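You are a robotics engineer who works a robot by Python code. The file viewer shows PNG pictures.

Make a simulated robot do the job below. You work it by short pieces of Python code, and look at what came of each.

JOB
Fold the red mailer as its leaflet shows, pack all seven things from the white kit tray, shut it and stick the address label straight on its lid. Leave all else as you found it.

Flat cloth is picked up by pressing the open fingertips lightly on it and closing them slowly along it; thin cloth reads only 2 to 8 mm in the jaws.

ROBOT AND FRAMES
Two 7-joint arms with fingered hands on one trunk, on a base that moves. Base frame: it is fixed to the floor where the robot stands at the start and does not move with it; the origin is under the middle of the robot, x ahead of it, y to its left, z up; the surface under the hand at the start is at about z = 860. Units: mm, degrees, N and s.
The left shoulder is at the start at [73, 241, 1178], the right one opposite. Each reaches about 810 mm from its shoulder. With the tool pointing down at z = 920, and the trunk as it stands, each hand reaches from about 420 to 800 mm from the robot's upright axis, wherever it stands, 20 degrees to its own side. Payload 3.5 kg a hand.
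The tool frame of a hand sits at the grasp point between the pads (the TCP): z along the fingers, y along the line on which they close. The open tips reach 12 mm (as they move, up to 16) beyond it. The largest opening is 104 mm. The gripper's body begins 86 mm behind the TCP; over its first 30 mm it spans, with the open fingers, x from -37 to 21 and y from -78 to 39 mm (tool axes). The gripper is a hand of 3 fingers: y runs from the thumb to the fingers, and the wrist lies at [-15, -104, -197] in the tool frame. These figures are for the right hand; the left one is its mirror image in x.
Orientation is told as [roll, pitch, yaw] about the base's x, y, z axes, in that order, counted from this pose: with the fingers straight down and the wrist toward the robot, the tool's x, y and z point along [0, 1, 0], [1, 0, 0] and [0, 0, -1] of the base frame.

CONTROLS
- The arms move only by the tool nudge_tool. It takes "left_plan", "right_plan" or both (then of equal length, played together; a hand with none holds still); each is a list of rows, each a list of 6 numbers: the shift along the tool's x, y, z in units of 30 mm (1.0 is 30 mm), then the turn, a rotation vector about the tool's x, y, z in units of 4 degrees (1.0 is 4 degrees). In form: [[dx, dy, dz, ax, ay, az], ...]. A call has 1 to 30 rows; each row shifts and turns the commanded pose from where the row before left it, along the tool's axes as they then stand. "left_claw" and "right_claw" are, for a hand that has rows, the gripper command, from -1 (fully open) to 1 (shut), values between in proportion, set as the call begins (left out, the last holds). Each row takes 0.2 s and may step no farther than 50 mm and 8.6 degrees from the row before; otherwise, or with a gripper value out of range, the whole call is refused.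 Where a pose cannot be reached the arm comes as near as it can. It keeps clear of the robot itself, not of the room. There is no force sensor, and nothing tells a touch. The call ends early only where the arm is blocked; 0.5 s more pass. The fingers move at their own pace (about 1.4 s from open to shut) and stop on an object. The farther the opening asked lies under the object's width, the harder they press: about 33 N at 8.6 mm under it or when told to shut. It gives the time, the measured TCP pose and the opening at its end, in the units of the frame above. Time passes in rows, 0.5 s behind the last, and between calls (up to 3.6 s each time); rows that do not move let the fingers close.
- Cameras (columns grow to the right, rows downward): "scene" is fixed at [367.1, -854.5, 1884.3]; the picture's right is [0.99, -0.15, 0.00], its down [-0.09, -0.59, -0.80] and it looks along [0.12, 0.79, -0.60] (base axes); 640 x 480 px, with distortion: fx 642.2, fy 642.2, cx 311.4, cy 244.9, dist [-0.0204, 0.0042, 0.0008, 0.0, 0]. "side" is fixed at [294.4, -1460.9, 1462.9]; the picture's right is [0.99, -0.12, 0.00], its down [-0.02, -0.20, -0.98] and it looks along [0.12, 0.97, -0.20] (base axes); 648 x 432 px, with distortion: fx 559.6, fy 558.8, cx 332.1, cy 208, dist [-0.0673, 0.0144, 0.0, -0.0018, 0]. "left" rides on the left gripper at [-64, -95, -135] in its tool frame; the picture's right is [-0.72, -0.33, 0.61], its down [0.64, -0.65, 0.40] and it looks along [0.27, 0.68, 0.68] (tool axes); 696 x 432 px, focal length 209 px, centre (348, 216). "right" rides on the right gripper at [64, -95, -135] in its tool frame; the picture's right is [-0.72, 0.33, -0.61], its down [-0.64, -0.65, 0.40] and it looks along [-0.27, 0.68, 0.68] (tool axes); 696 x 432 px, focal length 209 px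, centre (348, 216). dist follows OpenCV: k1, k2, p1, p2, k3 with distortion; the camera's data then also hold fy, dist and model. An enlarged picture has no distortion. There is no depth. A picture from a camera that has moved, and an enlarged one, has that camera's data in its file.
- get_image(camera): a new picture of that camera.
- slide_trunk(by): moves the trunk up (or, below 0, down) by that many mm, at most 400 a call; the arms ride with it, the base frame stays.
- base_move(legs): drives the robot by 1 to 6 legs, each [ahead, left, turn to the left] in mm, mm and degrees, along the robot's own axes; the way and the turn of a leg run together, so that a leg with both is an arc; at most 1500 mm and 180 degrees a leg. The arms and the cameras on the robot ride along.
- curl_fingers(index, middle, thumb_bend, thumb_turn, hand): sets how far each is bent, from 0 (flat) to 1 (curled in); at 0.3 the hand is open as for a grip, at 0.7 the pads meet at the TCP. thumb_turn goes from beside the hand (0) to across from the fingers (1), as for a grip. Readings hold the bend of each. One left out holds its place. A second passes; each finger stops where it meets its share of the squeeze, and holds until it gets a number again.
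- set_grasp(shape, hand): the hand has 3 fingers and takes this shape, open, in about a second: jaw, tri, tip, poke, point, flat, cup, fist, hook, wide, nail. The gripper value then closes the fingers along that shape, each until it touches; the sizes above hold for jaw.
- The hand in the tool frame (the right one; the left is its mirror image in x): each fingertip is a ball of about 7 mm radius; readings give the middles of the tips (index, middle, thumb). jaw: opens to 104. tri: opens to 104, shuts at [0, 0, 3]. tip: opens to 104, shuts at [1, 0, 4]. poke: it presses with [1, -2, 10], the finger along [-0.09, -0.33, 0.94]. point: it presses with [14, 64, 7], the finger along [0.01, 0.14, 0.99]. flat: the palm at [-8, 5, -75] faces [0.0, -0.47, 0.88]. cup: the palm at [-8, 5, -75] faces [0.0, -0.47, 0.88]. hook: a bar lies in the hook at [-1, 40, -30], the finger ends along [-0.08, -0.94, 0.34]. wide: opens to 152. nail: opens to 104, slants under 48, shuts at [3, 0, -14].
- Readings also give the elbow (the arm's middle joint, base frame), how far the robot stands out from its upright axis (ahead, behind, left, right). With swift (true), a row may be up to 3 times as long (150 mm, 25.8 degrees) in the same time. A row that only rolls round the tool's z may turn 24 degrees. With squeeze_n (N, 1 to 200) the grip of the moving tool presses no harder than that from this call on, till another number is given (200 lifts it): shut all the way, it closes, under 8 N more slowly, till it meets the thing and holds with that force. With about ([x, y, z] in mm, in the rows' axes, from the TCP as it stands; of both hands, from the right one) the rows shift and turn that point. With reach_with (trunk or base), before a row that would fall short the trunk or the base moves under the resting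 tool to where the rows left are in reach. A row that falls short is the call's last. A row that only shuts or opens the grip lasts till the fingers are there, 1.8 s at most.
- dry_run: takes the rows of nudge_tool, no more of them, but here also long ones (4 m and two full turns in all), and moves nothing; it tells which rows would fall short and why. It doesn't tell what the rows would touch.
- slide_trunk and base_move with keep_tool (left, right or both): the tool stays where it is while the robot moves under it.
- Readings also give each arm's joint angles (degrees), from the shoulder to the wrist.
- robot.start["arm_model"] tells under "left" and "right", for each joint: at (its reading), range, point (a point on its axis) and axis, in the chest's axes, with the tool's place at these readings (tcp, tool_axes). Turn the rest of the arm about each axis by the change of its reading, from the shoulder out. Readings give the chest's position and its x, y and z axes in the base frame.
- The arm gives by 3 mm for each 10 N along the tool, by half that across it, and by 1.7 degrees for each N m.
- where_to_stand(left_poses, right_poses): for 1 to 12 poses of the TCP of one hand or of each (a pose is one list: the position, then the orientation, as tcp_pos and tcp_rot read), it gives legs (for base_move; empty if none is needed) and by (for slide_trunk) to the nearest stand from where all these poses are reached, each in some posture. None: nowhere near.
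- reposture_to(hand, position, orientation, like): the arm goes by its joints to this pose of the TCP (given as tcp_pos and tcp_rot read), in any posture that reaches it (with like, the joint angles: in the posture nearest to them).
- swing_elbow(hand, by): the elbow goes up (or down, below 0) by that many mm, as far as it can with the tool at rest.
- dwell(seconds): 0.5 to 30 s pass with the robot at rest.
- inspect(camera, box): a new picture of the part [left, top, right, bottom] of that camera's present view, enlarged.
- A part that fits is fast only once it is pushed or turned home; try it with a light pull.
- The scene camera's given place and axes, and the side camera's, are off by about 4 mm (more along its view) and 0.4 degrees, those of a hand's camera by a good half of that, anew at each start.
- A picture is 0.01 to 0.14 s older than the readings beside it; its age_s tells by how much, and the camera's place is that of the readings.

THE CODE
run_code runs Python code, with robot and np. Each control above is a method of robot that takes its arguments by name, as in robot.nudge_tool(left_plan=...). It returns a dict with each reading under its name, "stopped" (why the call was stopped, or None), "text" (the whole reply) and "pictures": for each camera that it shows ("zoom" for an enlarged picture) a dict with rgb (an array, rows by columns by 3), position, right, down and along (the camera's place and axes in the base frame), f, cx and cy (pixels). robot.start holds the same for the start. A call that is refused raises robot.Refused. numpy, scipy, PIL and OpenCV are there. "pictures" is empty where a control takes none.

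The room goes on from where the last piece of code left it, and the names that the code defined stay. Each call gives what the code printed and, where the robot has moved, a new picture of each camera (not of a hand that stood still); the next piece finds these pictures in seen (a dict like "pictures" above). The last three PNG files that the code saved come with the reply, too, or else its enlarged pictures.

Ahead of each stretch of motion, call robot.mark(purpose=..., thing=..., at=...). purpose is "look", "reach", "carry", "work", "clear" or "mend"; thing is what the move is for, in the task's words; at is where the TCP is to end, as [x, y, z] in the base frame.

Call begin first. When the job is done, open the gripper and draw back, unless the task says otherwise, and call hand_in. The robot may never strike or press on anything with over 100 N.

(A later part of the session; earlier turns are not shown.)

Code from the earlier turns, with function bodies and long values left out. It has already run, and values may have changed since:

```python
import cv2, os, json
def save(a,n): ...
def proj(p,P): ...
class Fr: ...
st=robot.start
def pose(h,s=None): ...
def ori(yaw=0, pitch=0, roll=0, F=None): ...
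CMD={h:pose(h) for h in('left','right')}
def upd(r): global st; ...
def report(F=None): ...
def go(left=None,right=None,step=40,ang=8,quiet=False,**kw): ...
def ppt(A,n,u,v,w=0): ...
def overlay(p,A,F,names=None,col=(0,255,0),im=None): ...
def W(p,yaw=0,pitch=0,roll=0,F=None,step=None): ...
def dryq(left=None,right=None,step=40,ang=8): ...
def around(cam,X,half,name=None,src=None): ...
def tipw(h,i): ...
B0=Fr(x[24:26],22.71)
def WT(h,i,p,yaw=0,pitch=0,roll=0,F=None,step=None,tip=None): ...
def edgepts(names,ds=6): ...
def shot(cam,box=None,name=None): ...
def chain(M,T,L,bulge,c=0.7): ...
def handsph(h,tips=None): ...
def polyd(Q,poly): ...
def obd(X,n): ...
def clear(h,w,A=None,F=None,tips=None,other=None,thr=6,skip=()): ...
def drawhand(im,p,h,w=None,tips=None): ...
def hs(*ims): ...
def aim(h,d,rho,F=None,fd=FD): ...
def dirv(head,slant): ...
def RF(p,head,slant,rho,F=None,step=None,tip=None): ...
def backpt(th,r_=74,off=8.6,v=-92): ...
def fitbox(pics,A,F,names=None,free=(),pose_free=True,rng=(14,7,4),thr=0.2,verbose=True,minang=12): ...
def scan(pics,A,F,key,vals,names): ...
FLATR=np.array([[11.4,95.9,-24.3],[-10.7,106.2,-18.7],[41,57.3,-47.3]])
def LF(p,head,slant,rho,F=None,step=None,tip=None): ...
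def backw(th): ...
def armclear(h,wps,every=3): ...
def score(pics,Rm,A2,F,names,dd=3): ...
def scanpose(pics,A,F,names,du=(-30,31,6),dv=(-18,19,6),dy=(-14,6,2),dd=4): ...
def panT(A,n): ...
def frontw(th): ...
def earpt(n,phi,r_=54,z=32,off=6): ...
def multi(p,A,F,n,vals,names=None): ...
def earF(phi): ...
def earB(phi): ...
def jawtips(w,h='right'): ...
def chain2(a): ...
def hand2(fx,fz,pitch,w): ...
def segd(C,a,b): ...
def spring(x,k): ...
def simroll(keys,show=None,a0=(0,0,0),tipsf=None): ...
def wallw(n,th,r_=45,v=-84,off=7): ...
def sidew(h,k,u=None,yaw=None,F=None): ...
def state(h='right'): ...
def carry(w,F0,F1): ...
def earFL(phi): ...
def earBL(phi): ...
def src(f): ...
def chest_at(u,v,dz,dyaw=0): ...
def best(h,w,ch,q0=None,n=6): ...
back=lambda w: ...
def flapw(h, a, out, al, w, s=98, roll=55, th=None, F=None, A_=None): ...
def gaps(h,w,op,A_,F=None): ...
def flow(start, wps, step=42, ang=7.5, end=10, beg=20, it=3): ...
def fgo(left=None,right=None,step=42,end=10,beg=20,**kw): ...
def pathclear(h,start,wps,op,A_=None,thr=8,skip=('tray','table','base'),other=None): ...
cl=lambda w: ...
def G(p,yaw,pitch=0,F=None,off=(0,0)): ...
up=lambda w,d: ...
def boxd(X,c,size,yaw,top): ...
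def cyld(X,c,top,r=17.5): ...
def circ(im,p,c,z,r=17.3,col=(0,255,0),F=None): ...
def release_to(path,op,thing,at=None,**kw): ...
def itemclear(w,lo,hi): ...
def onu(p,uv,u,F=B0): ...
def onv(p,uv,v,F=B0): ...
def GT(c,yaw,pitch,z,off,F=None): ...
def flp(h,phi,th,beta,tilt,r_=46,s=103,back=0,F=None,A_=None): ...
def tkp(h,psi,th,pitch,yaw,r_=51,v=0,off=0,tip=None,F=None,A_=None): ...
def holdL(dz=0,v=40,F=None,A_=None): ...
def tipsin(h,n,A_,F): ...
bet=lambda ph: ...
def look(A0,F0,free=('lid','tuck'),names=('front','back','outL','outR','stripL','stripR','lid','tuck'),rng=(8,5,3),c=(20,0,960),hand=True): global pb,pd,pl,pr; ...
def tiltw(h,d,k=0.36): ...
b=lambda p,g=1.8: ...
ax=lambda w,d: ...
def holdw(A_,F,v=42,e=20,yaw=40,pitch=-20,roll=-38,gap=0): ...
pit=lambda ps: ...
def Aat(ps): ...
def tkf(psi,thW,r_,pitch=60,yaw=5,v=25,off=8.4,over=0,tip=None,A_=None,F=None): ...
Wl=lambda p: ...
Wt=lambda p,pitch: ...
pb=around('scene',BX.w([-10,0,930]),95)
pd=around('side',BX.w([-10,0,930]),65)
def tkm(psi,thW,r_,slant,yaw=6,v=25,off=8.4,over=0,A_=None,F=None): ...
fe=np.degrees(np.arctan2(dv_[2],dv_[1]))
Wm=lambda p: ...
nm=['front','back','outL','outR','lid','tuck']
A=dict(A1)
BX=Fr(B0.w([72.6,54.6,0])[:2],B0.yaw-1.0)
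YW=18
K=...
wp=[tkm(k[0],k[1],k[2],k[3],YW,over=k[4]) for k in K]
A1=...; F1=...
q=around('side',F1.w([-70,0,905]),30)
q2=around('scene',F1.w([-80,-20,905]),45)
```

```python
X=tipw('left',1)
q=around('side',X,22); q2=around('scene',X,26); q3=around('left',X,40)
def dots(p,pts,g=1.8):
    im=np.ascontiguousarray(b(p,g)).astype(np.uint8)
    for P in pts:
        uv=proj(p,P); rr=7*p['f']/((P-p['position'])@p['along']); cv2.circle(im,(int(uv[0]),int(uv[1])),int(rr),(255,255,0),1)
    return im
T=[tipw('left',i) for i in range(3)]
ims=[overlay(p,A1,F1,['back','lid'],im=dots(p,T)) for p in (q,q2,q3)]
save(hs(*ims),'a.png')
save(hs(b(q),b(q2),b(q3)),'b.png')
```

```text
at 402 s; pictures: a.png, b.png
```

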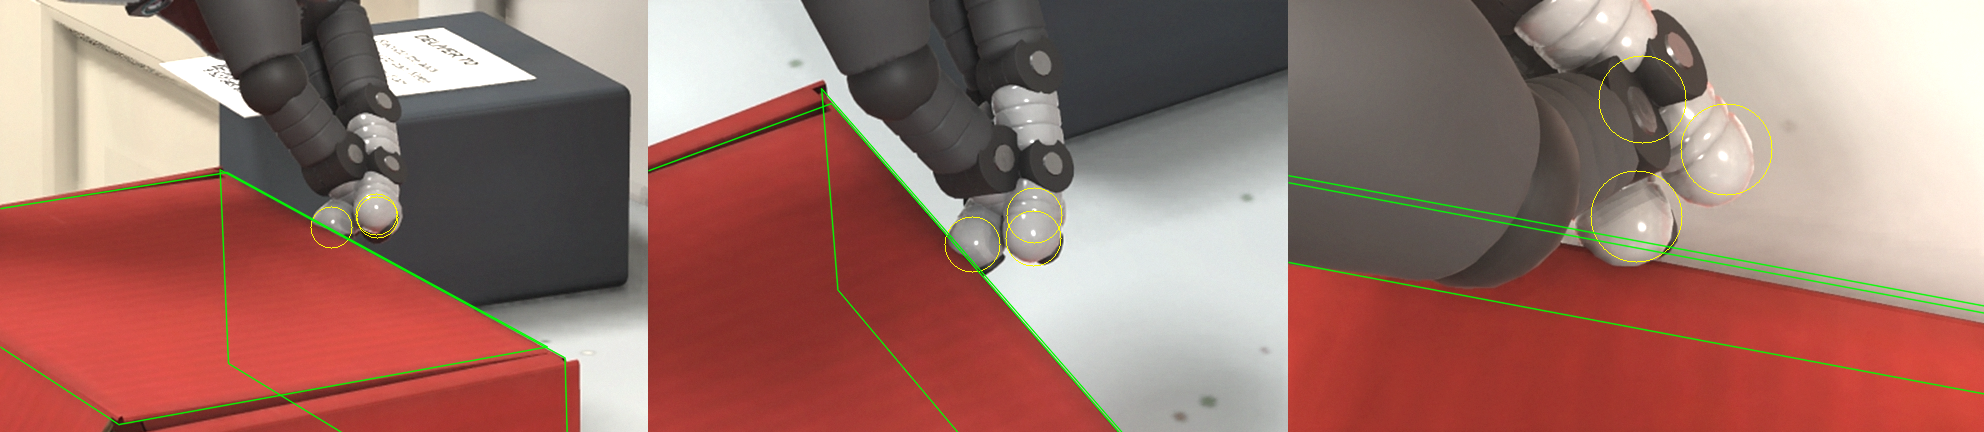

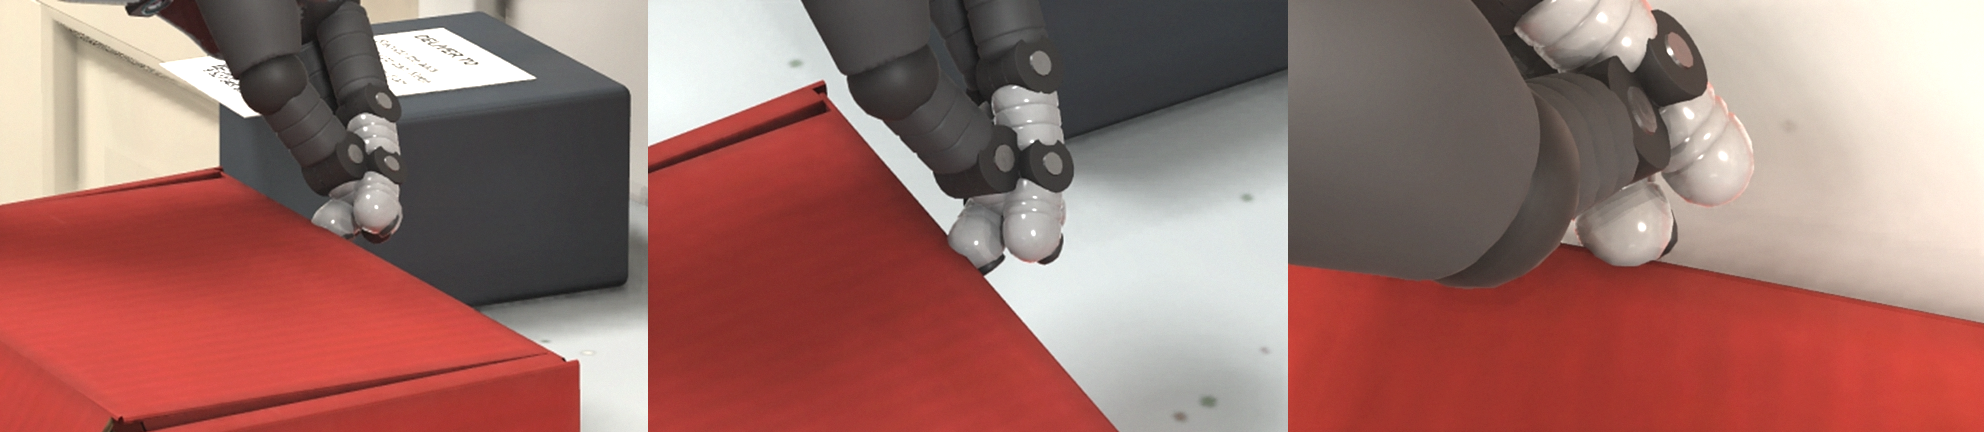

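```python
BX=Fr(F1.c[:2],F1.yaw); A=dict(A1)
cur=BX.l(CMD['right'][0]+CMD['right'][1]@np.array(FLATR[1])); print(cur)
def rt(u,z,sl,v=23.5,yaw=18): return WT('right',0,[u,v,z],yaw,fe-sl,0,BX,tip=FLATR[1])
wp=[rt(-83,905,4),rt(-78.5,917,-1),rt(-75,930,-3)]
for w in wp: print(clear('right',w,A,BX,tips=FLATR,thr=15,skip=('tuck','front','lid')))
robot.mark(purpose='work',thing='tuck flap of the red mailer',at=[float(x) for x in wp[-1][0]])
rp=flow(CMD['right'],wp,step=6,end=5,beg=5)
lw=up(CMD['left'],-4)
r=go(left=[lw],right=rp,ang=8.5,quiet=True)
report(BX)
pb=around('scene',BX.w([20,0,940]),80); pd=around('side',BX.w([20,0,940]),55)
A1,F1=fitbox([pb,pd],dict(A,lid=76,tuck=86),BX,names=['front','back','outL','outR','stripL','stripR','lid','tuck'],free=['lid','tuck','tilt','back'],rng=(8,5,3))
save(hs(overlay(dict(pb,rgb=b(pb,1.3)),A1,F1,nm),overlay(dict(pd,rgb=b(pd,1.3)),A1,F1,nm)),'a.png')
save(hs(b(pb,1.3),b(pd,1.3)),'b.png')
print(tipsin('right','tuck',A1,F1),st['right_fingertips'])
```

```text
[-87.1  21.9 894.8]
table/thb0:13
table/thb0:10

left tcp [ 87.2  37.  930.2] err [4.7 2.4 2.1] [-0.1 -0.2  0.3] w 0.3 tips [ 87.   30.4 933.9] [ 76.4  41.9 928.1] [ 95.1  43.9 928.1] q [ 61   9 -56  50  41 -46  79]
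right tcp [-144.1   15.2  845.1] err [-3.4  1.8  0.7] [-0.1 -1.4  0.9] w 0.0 tips [-98.6  44.4 926.5] [-79.9  22.5 935.6] [-149.9   56.4  916.7] q [ 18  15 -70  88 -69 -48  95]
n [178, 132] med 0.33 centre [77.8 55.6] dyaw -0.31 {'lid': 79.3, 'tuck': 80.4, 'tilt': 0.0, 'back': 91.1}
[array([ 36.3,  47.6, -13.7]), array([21.7, 25.4,  0.6]), array([ 62.3,  60.6, -58.7])] [[12.1, 94.3, -22.4], [-14.8, 108.1, -21.4], [40.1, 55.5, -46.5]]
at 404 s; pictures: scene, right, left, side, a.png, b.png
```

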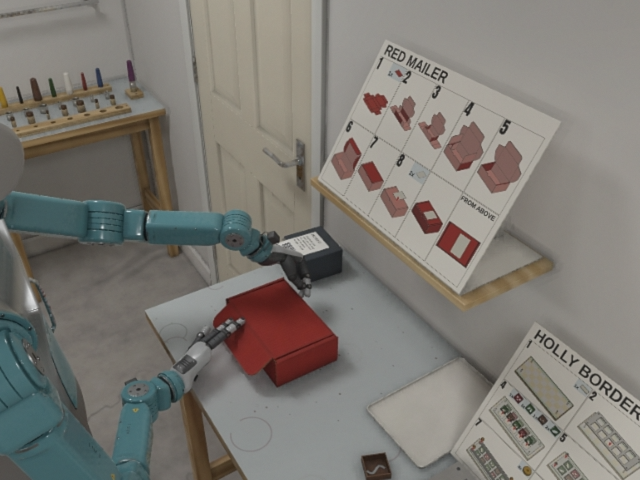

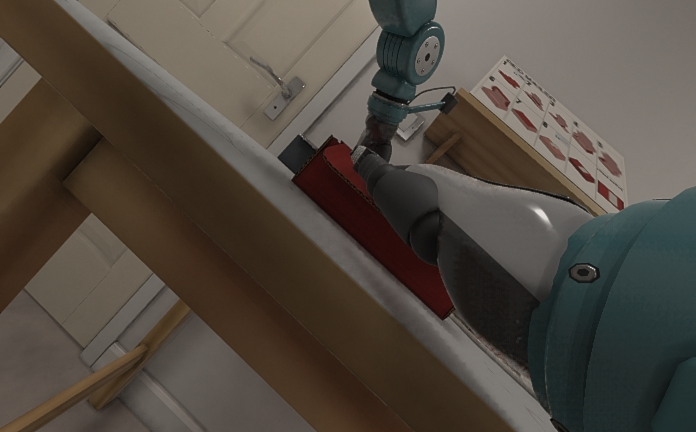

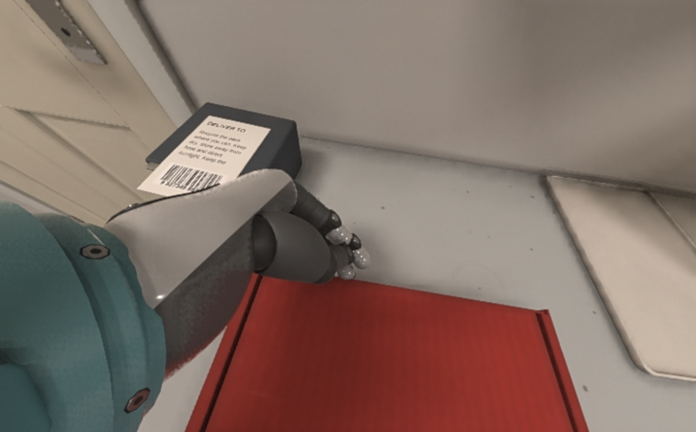

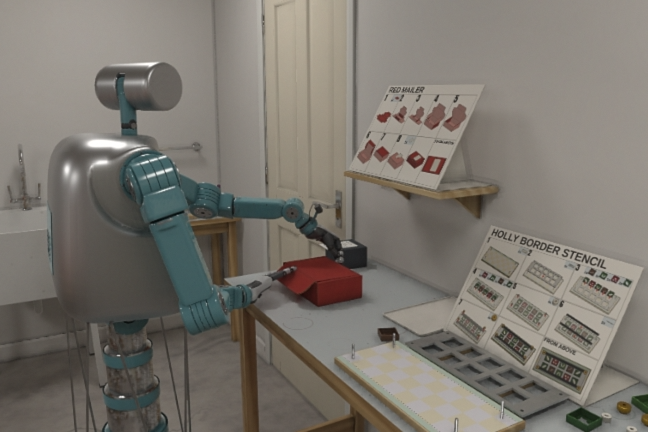

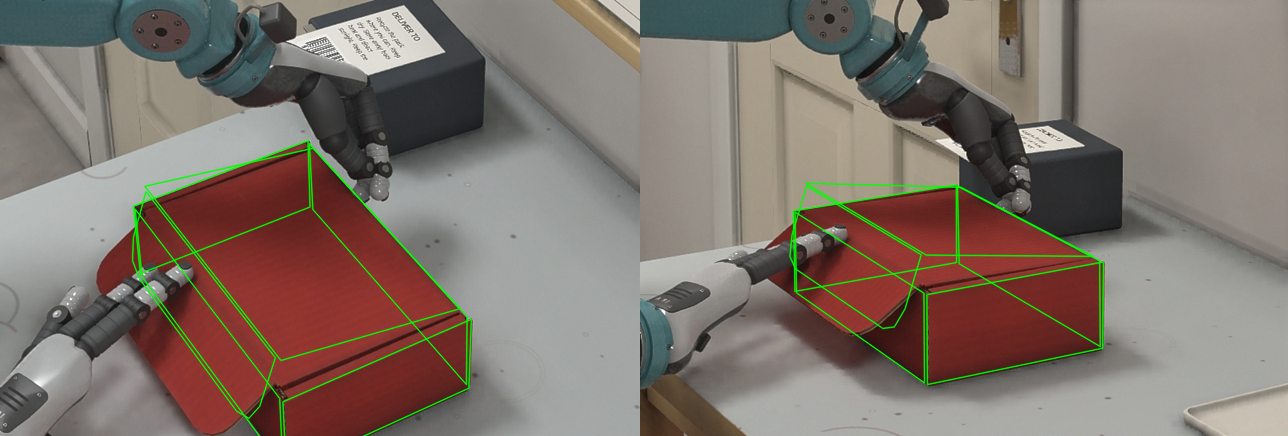

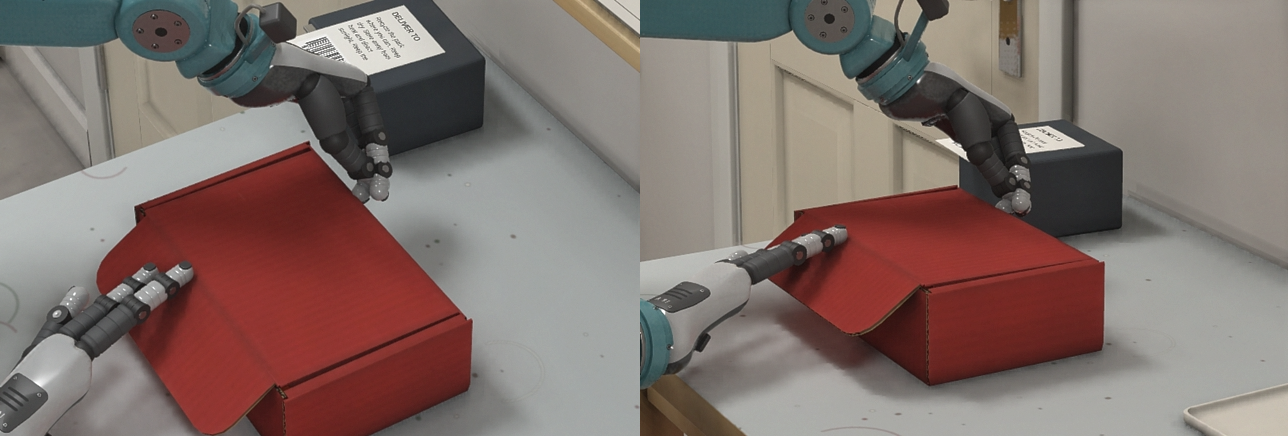

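```python
A1,F1=fitbox([pb,pd],dict(A,lid=89,tuck=36,tilt=0),BX,names=['front','back','outL','outR','stripL','stripR','lid','tuck'],free=['lid','tuck','back'],rng=(8,5,3))
print(tipsin('right','tuck',A1,F1))
A=dict(A1); BX=Fr(F1.c[:2],F1.yaw)
THB=np.array([0,-60,2.]); THD=np.array([-0.1,-0.283,0.954]); THD/=np.linalg.norm(THD)
TIPS=np.array([[9,80,-8],[-11,84,-4],THB])
def edge(psi,thW,v=0,A_=None):
    A2=dict(A_ or A); A2.update(tuck=psi); A2['lid']=thW+90-A2['back']
    return ppt(A2,'tuck',352,v,-0.7),A2
def tke(psi,thW,pitch,yaw=8,v=0,s=9,over=0,rad=7.3):
    # thumb pad on the tuck's tip edge, s mm above the middle of the tip
    E,A2=edge(psi,thW,v); R=ori(yaw,pitch,0,BX); d=BX.R.T@(R@THD); n=np.array([-d[2],0,d[0]]); n/=np.linalg.norm(n)
    return WT('right',0,E-n*(rad-over)+d*s,yaw,pitch,0,BX,tip=THB)
for k in [(30,89,42),(30,74,36),(40,68,30),(52,61,25),(70,58,22),(90,57,22),(110,57,22),(116,57,22)]:
    w=tke(*k); A2=edge(*k[:2])[1]
    print(k,'edge',edge(*k[:2])[0].round(),'tcp',BX.l(w[0]).round(),clear('right',w,A2,BX,tips=TIPS,other=(pose('left'),),thr=20,skip=('base',)))
w0=W([-100,5,1020],8,36,0,BX)
dryq(right=[w0]+[tke(*k) for k in [(30,74,36),(40,68,30),(52,61,25),(70,58,22),(90,57,22),(110,57,22)]])
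```

```text
n [206, 187] med 0.35 centre [77.7 55.6] dyaw -0.25 {'lid': 88.5, 'tuck': 37.2, 'back': 91.0}
[array([23.3, 47.7, -7.9]), array([ 3.2, 25.4, -4.3]), array([ 70.1,  60.7, -30.6])]
(30, 89, 42) edge [-128.    0.  905.] tcp [-88.   6. 936.] tuck/thb1:8 tuck/thb2:0
(30, 74, 36) edge [-128.    0.  958.] tcp [-85.   6. 984.] tuck/thb1:8 tuck/thb2:0
(40, 68, 30) edge [-122.    0.  968.] tcp [-77.   6. 990.] tuck/thb1:8 tuck/thb2:0
(52, 61, 25) edge [-113.    0.  979.] tcp [-66.   7. 996.] tuck/thb1:8 tuck/thb2:0
(70, 58, 22) edge [-101.    0.  971.] tcp [-53.   7. 986.] tuck/thb1:9 tuck/thb2:0
(90, 57, 22) edge [-85.   0. 959.] tcp [-37.   7. 973.] front/thb2:14 tuck/thb1:8 tuck/thb2:1
(110, 57, 22) edge [-65.   0. 949.] tcp [-17.   7. 964.] front/thb1:19 front/thb2:0 tuck/thb0:17 tuck/thb1:7 tuck/thb2:1
(116, 57, 22) edge [-58.   0. 948.] tcp [-10.   7. 963.] front/thb1:17 front/thb2:4 lid/thb0:15 tuck/thb0:12 tuck/thb1:6 tuck/thb2:1
every row is in reach
at 404 s; pictures: scene, side
```

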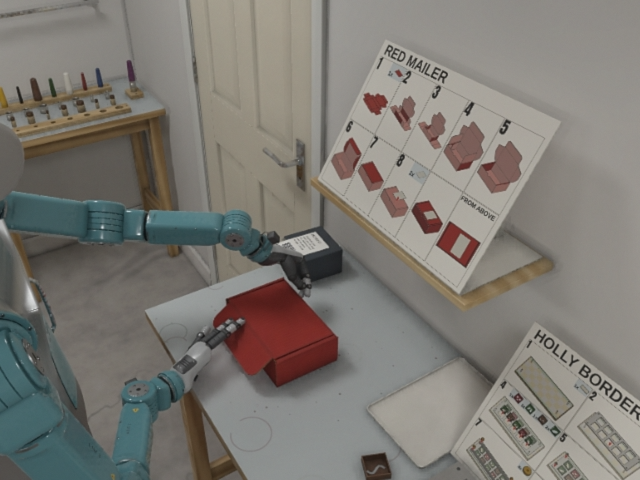

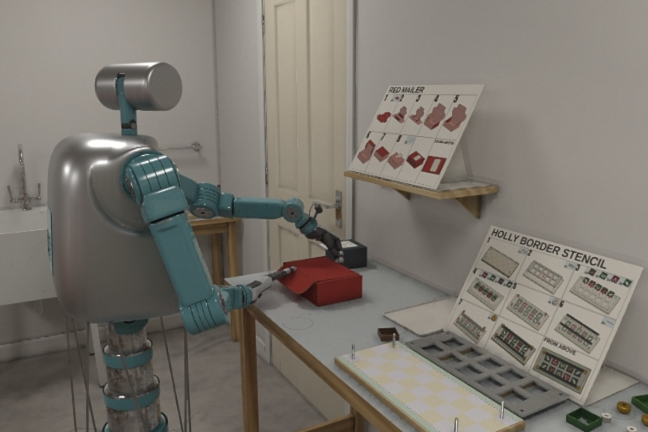

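```python
w0=W([-102,5,1010],8,38,0,BX)
wp=[W([-146,12,930],15,42,0,BX),w0]
robot.mark(purpose='mend',thing='tuck flap of the red mailer',at=[float(x) for x in w0[0]])
r=go(right=flow(CMD['right'],wp,step=32,end=14,beg=12),ang=8.5,quiet=True)
r=upd(robot.curl_fingers(index=0.15,middle=0.15,thumb_bend=0.3,thumb_turn=1.0,hand='right'))
report(BX); print(st['right_fingertips'])
pb=around('scene',BX.w([-20,0,960]),90); pd=around('side',BX.w([-20,0,960]),62)
save(hs(b(pb,1.3),b(pd,1.3)),'b.png')
```

```text
left tcp [ 85.8  35.  925.8] err [ 1.   0.8 -2.3] [-0.1  0.1  0.3] w 0.3 tips [ 85.5  28.5 929.5] [ 73.9  39.9 924.1] [ 93.8  41.8 923.7] q [ 60   9 -56  50  41 -47  80]
right tcp [ -99.8    4.1 1007.3] err [ 2.2 -0.9 -2.7] [0.2 0.  0.2] w 117.7 tips [ -44.2   20.  1062.8] [ -34.1    2.9 1060.6] [-150.5   80.7 1009.3] q [ 27  11 -60 114 -36 -72  57]
[[8.0, 79.3, -8.4], [-10.4, 83.9, -2.1], [83.0, -29.9, -25.6]]
at 408 s; pictures: scene, right, left, side, b.png
```

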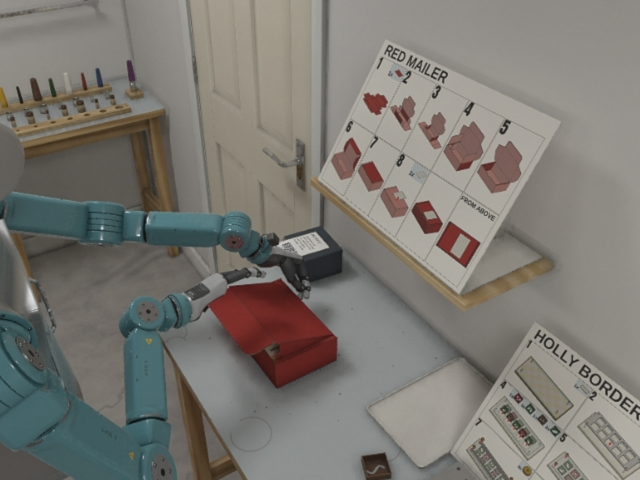

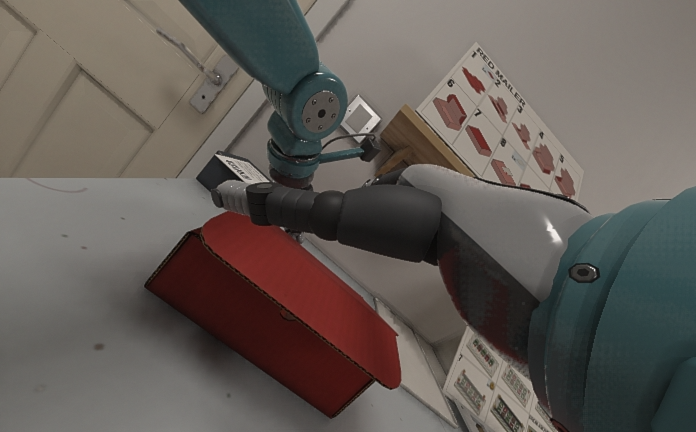

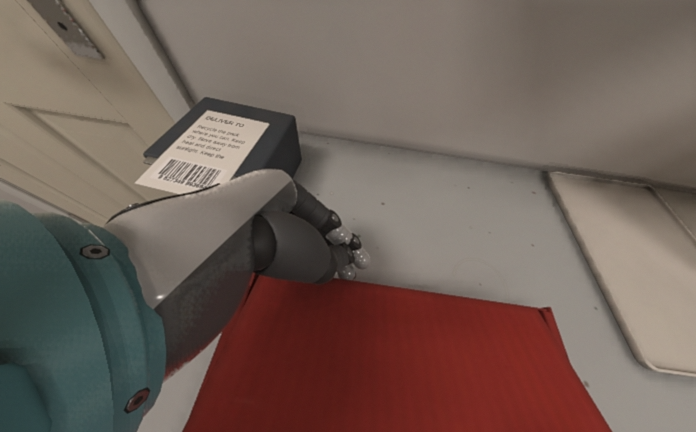

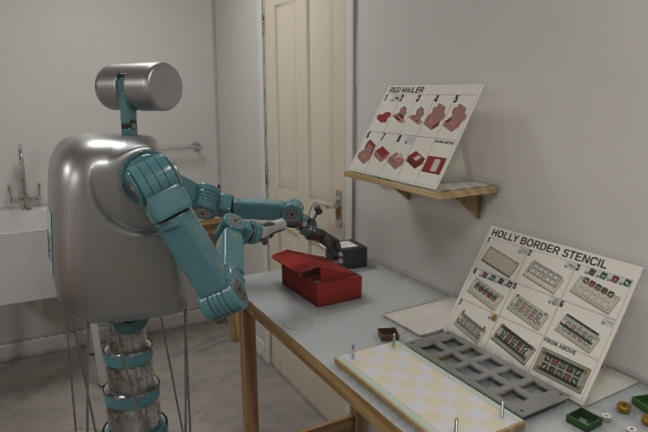

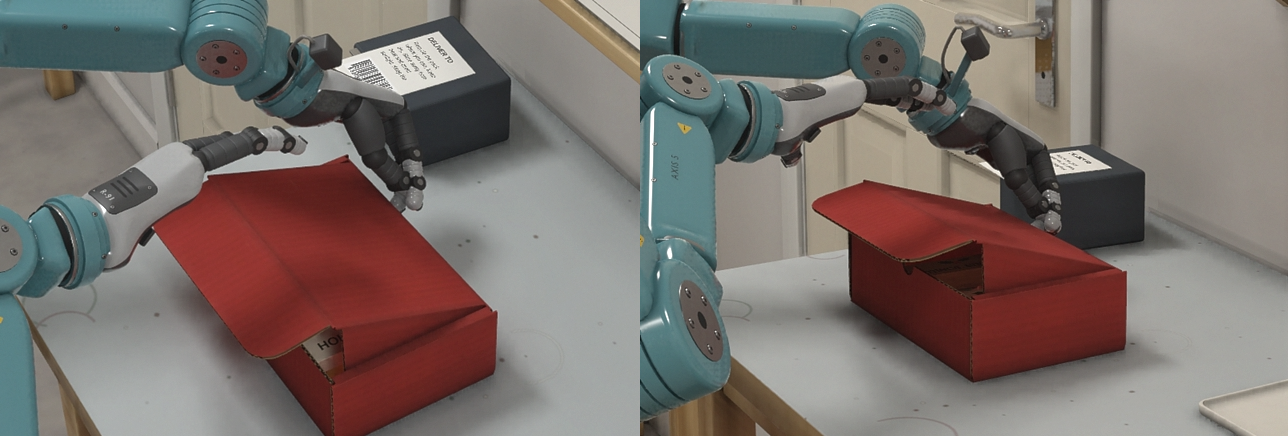

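```python
r=robot.get_image(camera='right'); print(r['text'][:1500]); print([k for k in r.keys()])
A1,F1=fitbox([pb,pd],dict(A,lid=71,tuck=23,back=93),BX,names=['front','back','outL','outR','stripL','stripR','lid','tuck'],free=['lid','tuck','back'],rng=(8,5,3))
save(hs(overlay(dict(pb,rgb=b(pb,1.3)),A1,F1,nm),overlay(dict(pd,rgb=b(pd,1.3)),A1,F1,nm)),'a.png')
```

```text
taken
['stopped', 'text', 'taken', 'pictures']
n [162, 164] med 0.35 centre [76.  54.2] dyaw 1.20 {'lid': 69.8, 'tuck': 26.6, 'back': 92.8}
at 408 s; pictures: a.png
```

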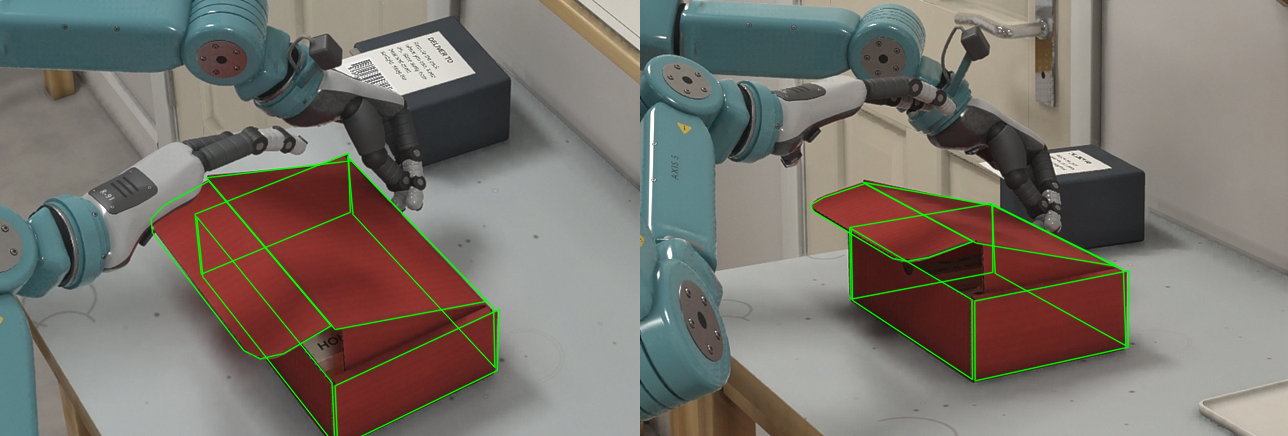

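```python
save(b(r['pictures']['right'],1.5),'a.png')
print({k:v for k,v in st.items() if 'right' in k and k!='pictures'})
```

```text
{'right_tcp_pos': [367.5, 147.9, 1007.3], 'right_tcp_rot': [0.2, -38.0, 30.5], 'right_grip_width': 117.7, 'right_shape': 'fingers', 'right_bend': [0.14, 0.15, 0.33, 0.35], 'right_fingertips': [[8.0, 79.3, -8.4], [-10.4, 83.9, -2.1], [83.0, -29.9, -25.6]], 'right_joint angles': [26.9, 10.8, -59.6, 114.4, -35.7, -71.5, 57.3], 'right_elbow': [193.4, -235.4, 1006.5], "right joints allow a turn about the tool's z of": [30.0, -300.0], 'right hand out of reach, approached as far as the arm can': "row 6 (row 6: the arm would meet the robot's body; short by 8.0 mm and 3.0 degrees)"}
at 408 s; pictures: a.png
```

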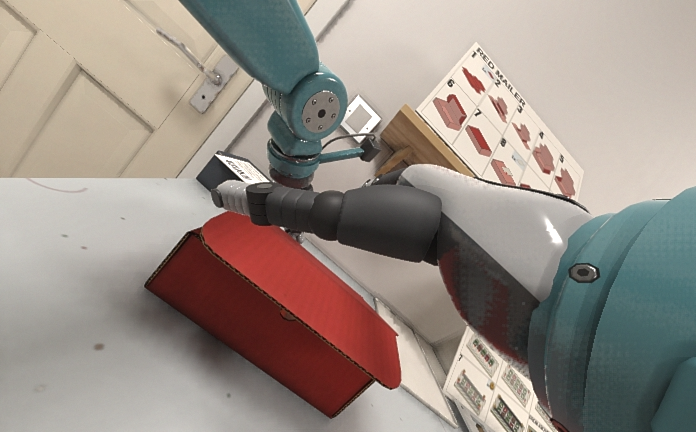

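```python
r=upd(robot.set_grasp(shape='jaw',hand='right'))
print(st['right_fingertips'],st.get('right_bend'),st['right_grip_width'])
A=dict(A1); BX=Fr(F1.c[:2],F1.yaw)
TIPS=np.array([[6,59,3],[-11,59,4],THB])
for k in [(27,72.6,34),(40,66,30),(52,61,26),(70,58,24),(90,57,24),(110,57,24),(116,57,24)]:
    w=tke(*k); A2=edge(*k[:2])[1]
    print(k,'edge',edge(*k[:2])[0].round(),'tcp',BX.l(w[0]).round(),clear('right',w,A2,BX,tips=TIPS,other=(pose('left'),),thr=20,skip=('base',)))
report(BX)
X=tipw('right',2)
q=around('side',X+[0,0,20],30); q2=around('scene',X+[0,0,20],40); q3=shot('right')
save(hs(b(q,1.5),b(q2,1.5),b(q3,1.5)),'b.png')
```

```text
[[6.1, 58.5, 3.1], [-11.1, 60.3, 3.4], [6.7, -60.3, 2.4]] [0.31, 0.3, 0.28, 0.93] 103.2
(27, 72.6, 34) edge [-130.    0.  966.] tcp [-86.   6. 991.] tuck/thb1:8 tuck/thb2:0
(40, 66, 30) edge [-123.    0.  975.] tcp [-77.   6. 996.] tuck/thb1:8 tuck/thb2:0
(52, 61, 26) edge [-115.    0.  979.] tcp [-68.   7. 997.] tuck/thb1:8 tuck/thb2:0
(70, 58, 24) edge [-103.    0.  971.] tcp [-56.   7. 987.] lid/idx2:17 lid/mid2:17 tuck/thb1:9 tuck/thb2:0
(90, 57, 24) edge [-87.   0. 958.] tcp [-39.   7. 975.] front/thb2:15 lid/idx1:18 lid/idx2:13 lid/mid2:14 tuck/thb1:9 tuck/thb2:1
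(110, 57, 24) edge [-67.   0. 949.] tcp [-19.   7. 966.] front/thb1:18 front/thb2:-1 lid/idx2:16 lid/mid2:17 tuck/thb0:18 tuck/thb1:7 tuck/thb2:1
(116, 57, 24) edge [-60.   0. 948.] tcp [-13.   7. 964.] front/thb1:17 front/thb2:3 lid/idx2:19 lid/mid2:20 lid/thb0:17 tuck/thb0:14 tuck/thb1:6 tuck/thb2:1
left tcp [ 88.4  34.3 925.8] err [ 1.   0.8 -2.3] [-0.1  0.1  0.3] w 0.3 tips [ 88.   27.7 929.5] [ 76.7  39.4 924.1] [ 96.6  40.8 923.7] q [ 60   9 -56  50  41 -47  80]
right tcp [ -97.9    7.9 1007.3] err [ 2.2 -1.1 -2.7] [0.2 0.  0.2] w 103.2 tips [ -50.9   19.5 1040.9] [ -47.3    2.6 1041.7] [-144.4    9.3  968.3] q [ 27  11 -60 114 -36 -72  57]
at 409 s; pictures: scene, right, side, b.png
```

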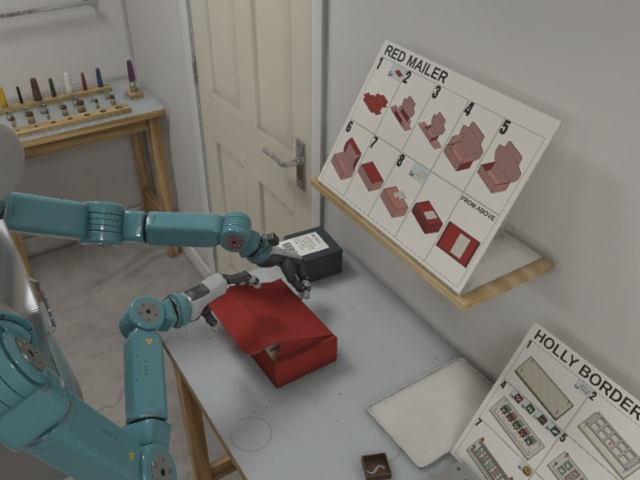

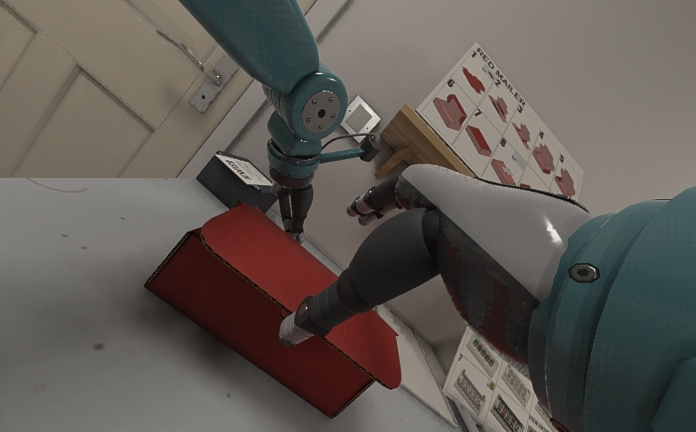

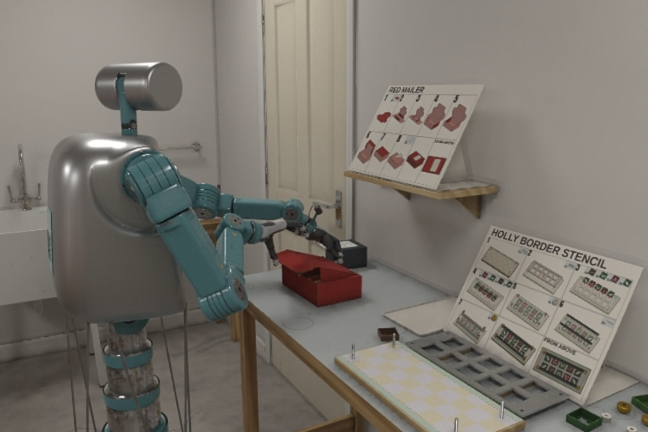

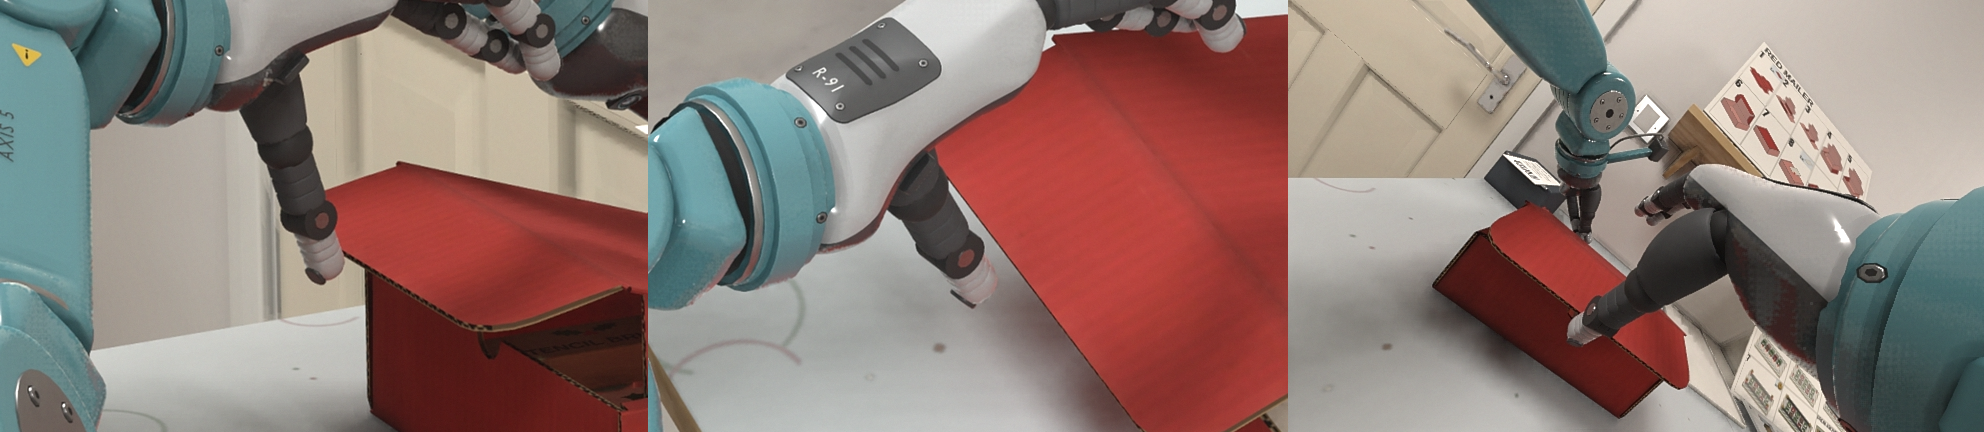

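```python
wp=[tke(27,72.6,35,s=10,over=-5),tke(29,72,33,s=10),tke(37,67,30,s=10,over=1),tke(50,61.5,27,s=10,over=2),tke(64,58.5,24,s=10,over=3),tke(78,57.5,24,s=10,over=4)]
robot.mark(purpose='work',thing='tuck flap of the red mailer',at=[float(x) for x in wp[-1][0]])
r=go(right=flow(CMD['right'],wp,step=8,end=6,beg=10,it=2),ang=8.5,quiet=True)
report(BX); print(st['right_fingertips'])
pb=around('scene',BX.w([-10,0,960]),85); pd=around('side',BX.w([-10,0,960]),58)
A1,F1=fitbox([pb,pd],dict(A,lid=55,tuck=72),BX,names=['front','back','outL','outR','stripL','stripR','lid','tuck'],free=['lid','tuck','back'],rng=(8,5,3))
save(hs(overlay(dict(pb,rgb=b(pb,1.3)),A1,F1,nm),overlay(dict(pd,rgb=b(pd,1.3)),A1,F1,nm)),'a.png')
X=tipw('right',2)
q=around('side',X+[20,-20,10],30); q3=shot('right',[150,150,500,400])
save(hs(b(q,1.5),b(q3,1.5)),'b.png')
print(tipsin('right','tuck',A1,F1))
```

```text
left tcp [ 89.8  35.1 927.8] err [ 2.3  1.6 -0.3] [-0.2 -0.   0.4] w 0.3 tips [ 89.3  28.5 931.5] [ 79.1  40.7 925.8] [ 98.   41.7 925.7] q [ 60   9 -56  50  41 -46  79]
right tcp [-46.3   6.6 981. ] err [-0.8 -0.1 -0.6] [0.  0.4 0.3] w 99.0 tips [   4.9   20.6 1001.1] [  10.5    4.  1001.3] [-96.4  -1.7 957.3] q [ 37   8 -53 101 -13 -72  50]
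[[6.5, 56.3, 2.7], [-10.8, 59.3, 3.7], [-1.0, -56.0, 1.4]]
n [136, 174] med 0.3 centre [78.9 54.3] dyaw 2.24 {'lid': 52.5, 'tuck': 83.4, 'back': 93.2}
[array([-24.4,  20.5,  48.3]), array([-28. ,   3.8,  52.1]), array([75.3,  0.1,  0.2])]
at 411 s; pictures: scene, right, side, a.png, b.png
```

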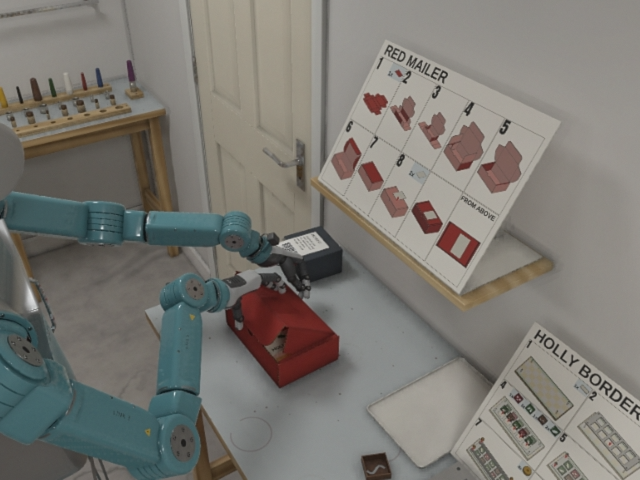

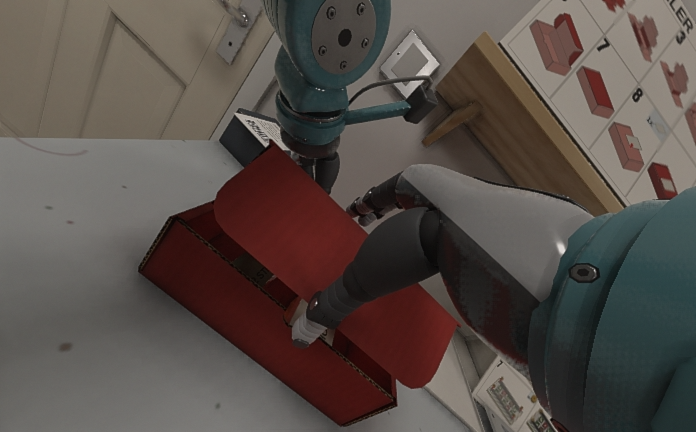

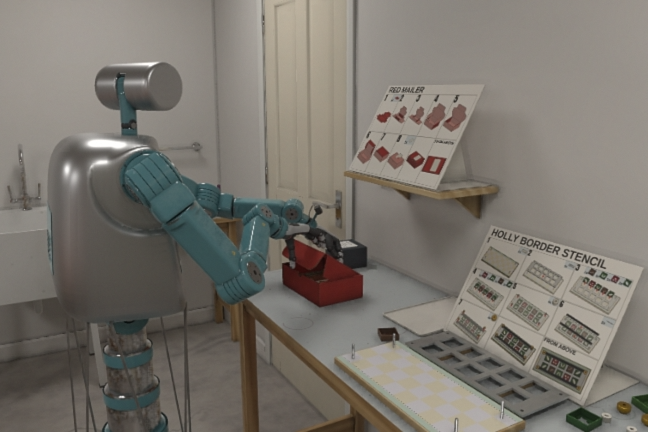

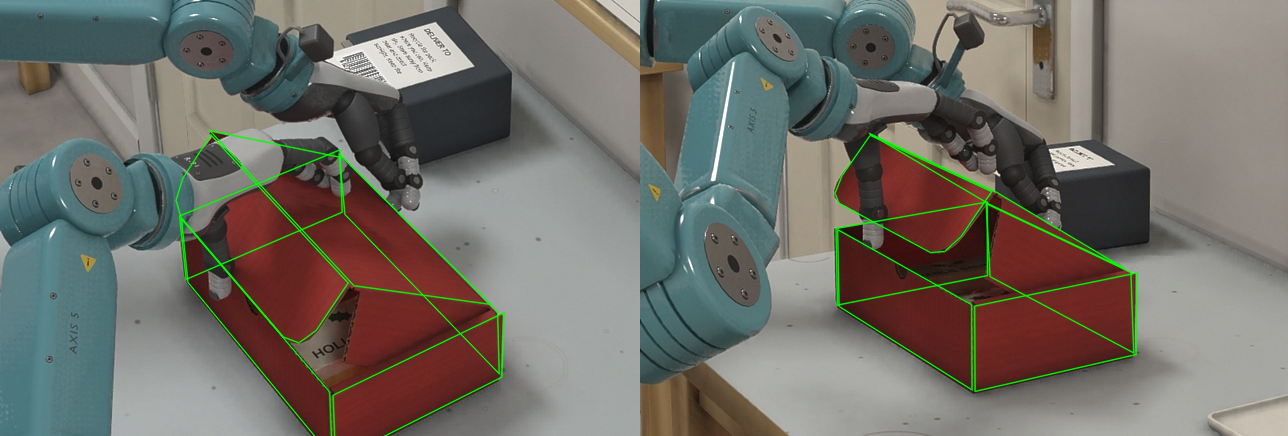

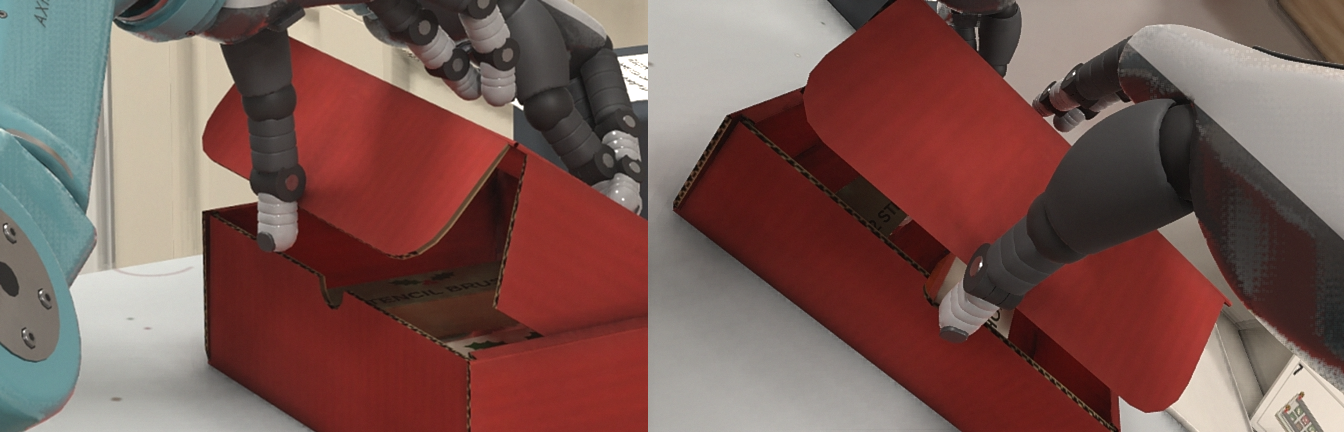

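```python
A=dict(A1); BX=Fr(F1.c[:2],F1.yaw)
thW0=A['lid']+A['back']-90
E0=edge(A['tuck'],thW0)[0]; Ew=BX.w(E0)
P0,R0_=CMD['right']; eloc=R0_.T@(Ew-P0)   # edge point in the commanded tool frame
print(thW0,E0,eloc,BX.l(tipw('right',2)))
def tkE(psi,thW,pitch,over=0,yaw=7):
    E=edge(psi,thW)[0]+[over,0,0]
    return WT('right',0,E,yaw,pitch,0,BX,tip=eloc)
ks=[(92,56,26,0),(101,56,28,0.5),(109,56,30,1)]
TIPS=np.array(st['right_fingertips'])
for k in ks:
    w=tkE(*k); print(k,edge(*k[:2])[0].round(1),'thumb',BX.l(w[0]+w[1]@TIPS[2]).round(1),clear('right',w,edge(*k[:2])[1],BX,tips=TIPS,other=(pose('left'),),thr=25,skip=('base',)))
wp=[tkE(*k) for k in ks]
robot.mark(purpose='work',thing='tuck flap of the red mailer',at=[float(x) for x in wp[-1][0]])
r=go(right=flow(CMD['right'],wp,step=7,end=5,beg=7,it=2),ang=8.5,quiet=True)
report(BX); print(st['right_fingertips'])
pb=around('scene',BX.w([-10,0,960]),85); pd=around('side',BX.w([-10,0,960]),58)
A1,F1=fitbox([pb,pd],dict(A,lid=53,tuck=108),BX,names=['front','back','outL','outR','stripL','stripR','lid','tuck'],free=['lid','tuck','back'],rng=(8,5,3))
save(hs(overlay(dict(pb,rgb=b(pb,1.3)),A1,F1,nm),overlay(dict(pd,rgb=b(pd,1.3)),A1,F1,nm)),'a.png')
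X=tipw('right',2)
q=around('side',X+[20,-20,15],30); q3=shot('right',[150,150,500,400]); q2=around('scene',X+[20,-30,15],45)
save(hs(b(q,1.5),b(q2,1.5),b(q3,1.5)),'b.png')
print(tipsin('right','tuck',A1,F1),tipsin('right','lid',A1,F1),ppt(A1,'tuck',352,0,-1.4))
```

```text
55.649136050537805 [-92.3   0.  966.8] [ -2.1 -46.7  -4.6] [-99.3   0.1 957.3]
(92, 56, 26, 0) [-85.    0.  959.9] thumb [-90.8   0.4 950.4] front/thb2:15 lid/idx0:24 lid/idx1:19 lid/idx2:11 lid/mid2:14 tuck/idx0:25 tuck/thb1:11 tuck/thb2:2
(101, 56, 28, 0.5) [-76.3   0.  955. ] thumb [-81.3   0.5 945.3] front/thb2:6 lid/idx0:24 lid/idx1:21 lid/idx2:14 lid/mid2:18 tuck/thb1:10 tuck/thb2:1
(109, 56, 30, 1) [-68.    0.  951.9] thumb [-72.2   0.5 942. ] front/thb1:20 front/thb2:2 lid/idx1:25 lid/idx2:18 lid/mid2:22 tuck/thb1:10 tuck/thb2:1
left tcp [ 87.2  33.4 927.7] err [ 2.   1.5 -0.4] [-0.1  0.   0.3] w 0.3 tips [ 86.6  26.8 931.4] [ 76.6  39.2 925.7] [ 95.5  39.8 925.6] q [ 60   9 -56  50  41 -46  79]
right tcp [-26.1   6.8 969. ] err [-1.3 -0.5 -2.2] [0.1 0.7 0. ] w 100.8 tips [ 23.1  19.4 994.2] [ 28.3   2.6 994.8] [-86.9  -0.3 937.7] q [ 36   8 -54  96 -20 -63  54]
[[6.5, 56.3, 2.7], [-10.8, 59.3, 3.7], [0.3, -68.7, -2.7]]
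n [136, 158] med 0.32 centre [78.6 53.9] dyaw 2.59 {'lid': 54.5, 'tuck': 104.0, 'back': 93.3}
[array([-9.6, 19.6, 77.8]), array([-11.7,   2.8,  82.5]), array([78.5,  0.6, -9.2])] [array([ 73.2,  19.6, -26.5]), array([ 69.2,   2.8, -29.6]), array([136.2,   0.6,  80.1])] [-74.6   0.  949.5]
at 413 s; pictures: scene, right, side, a.png, b.png
```

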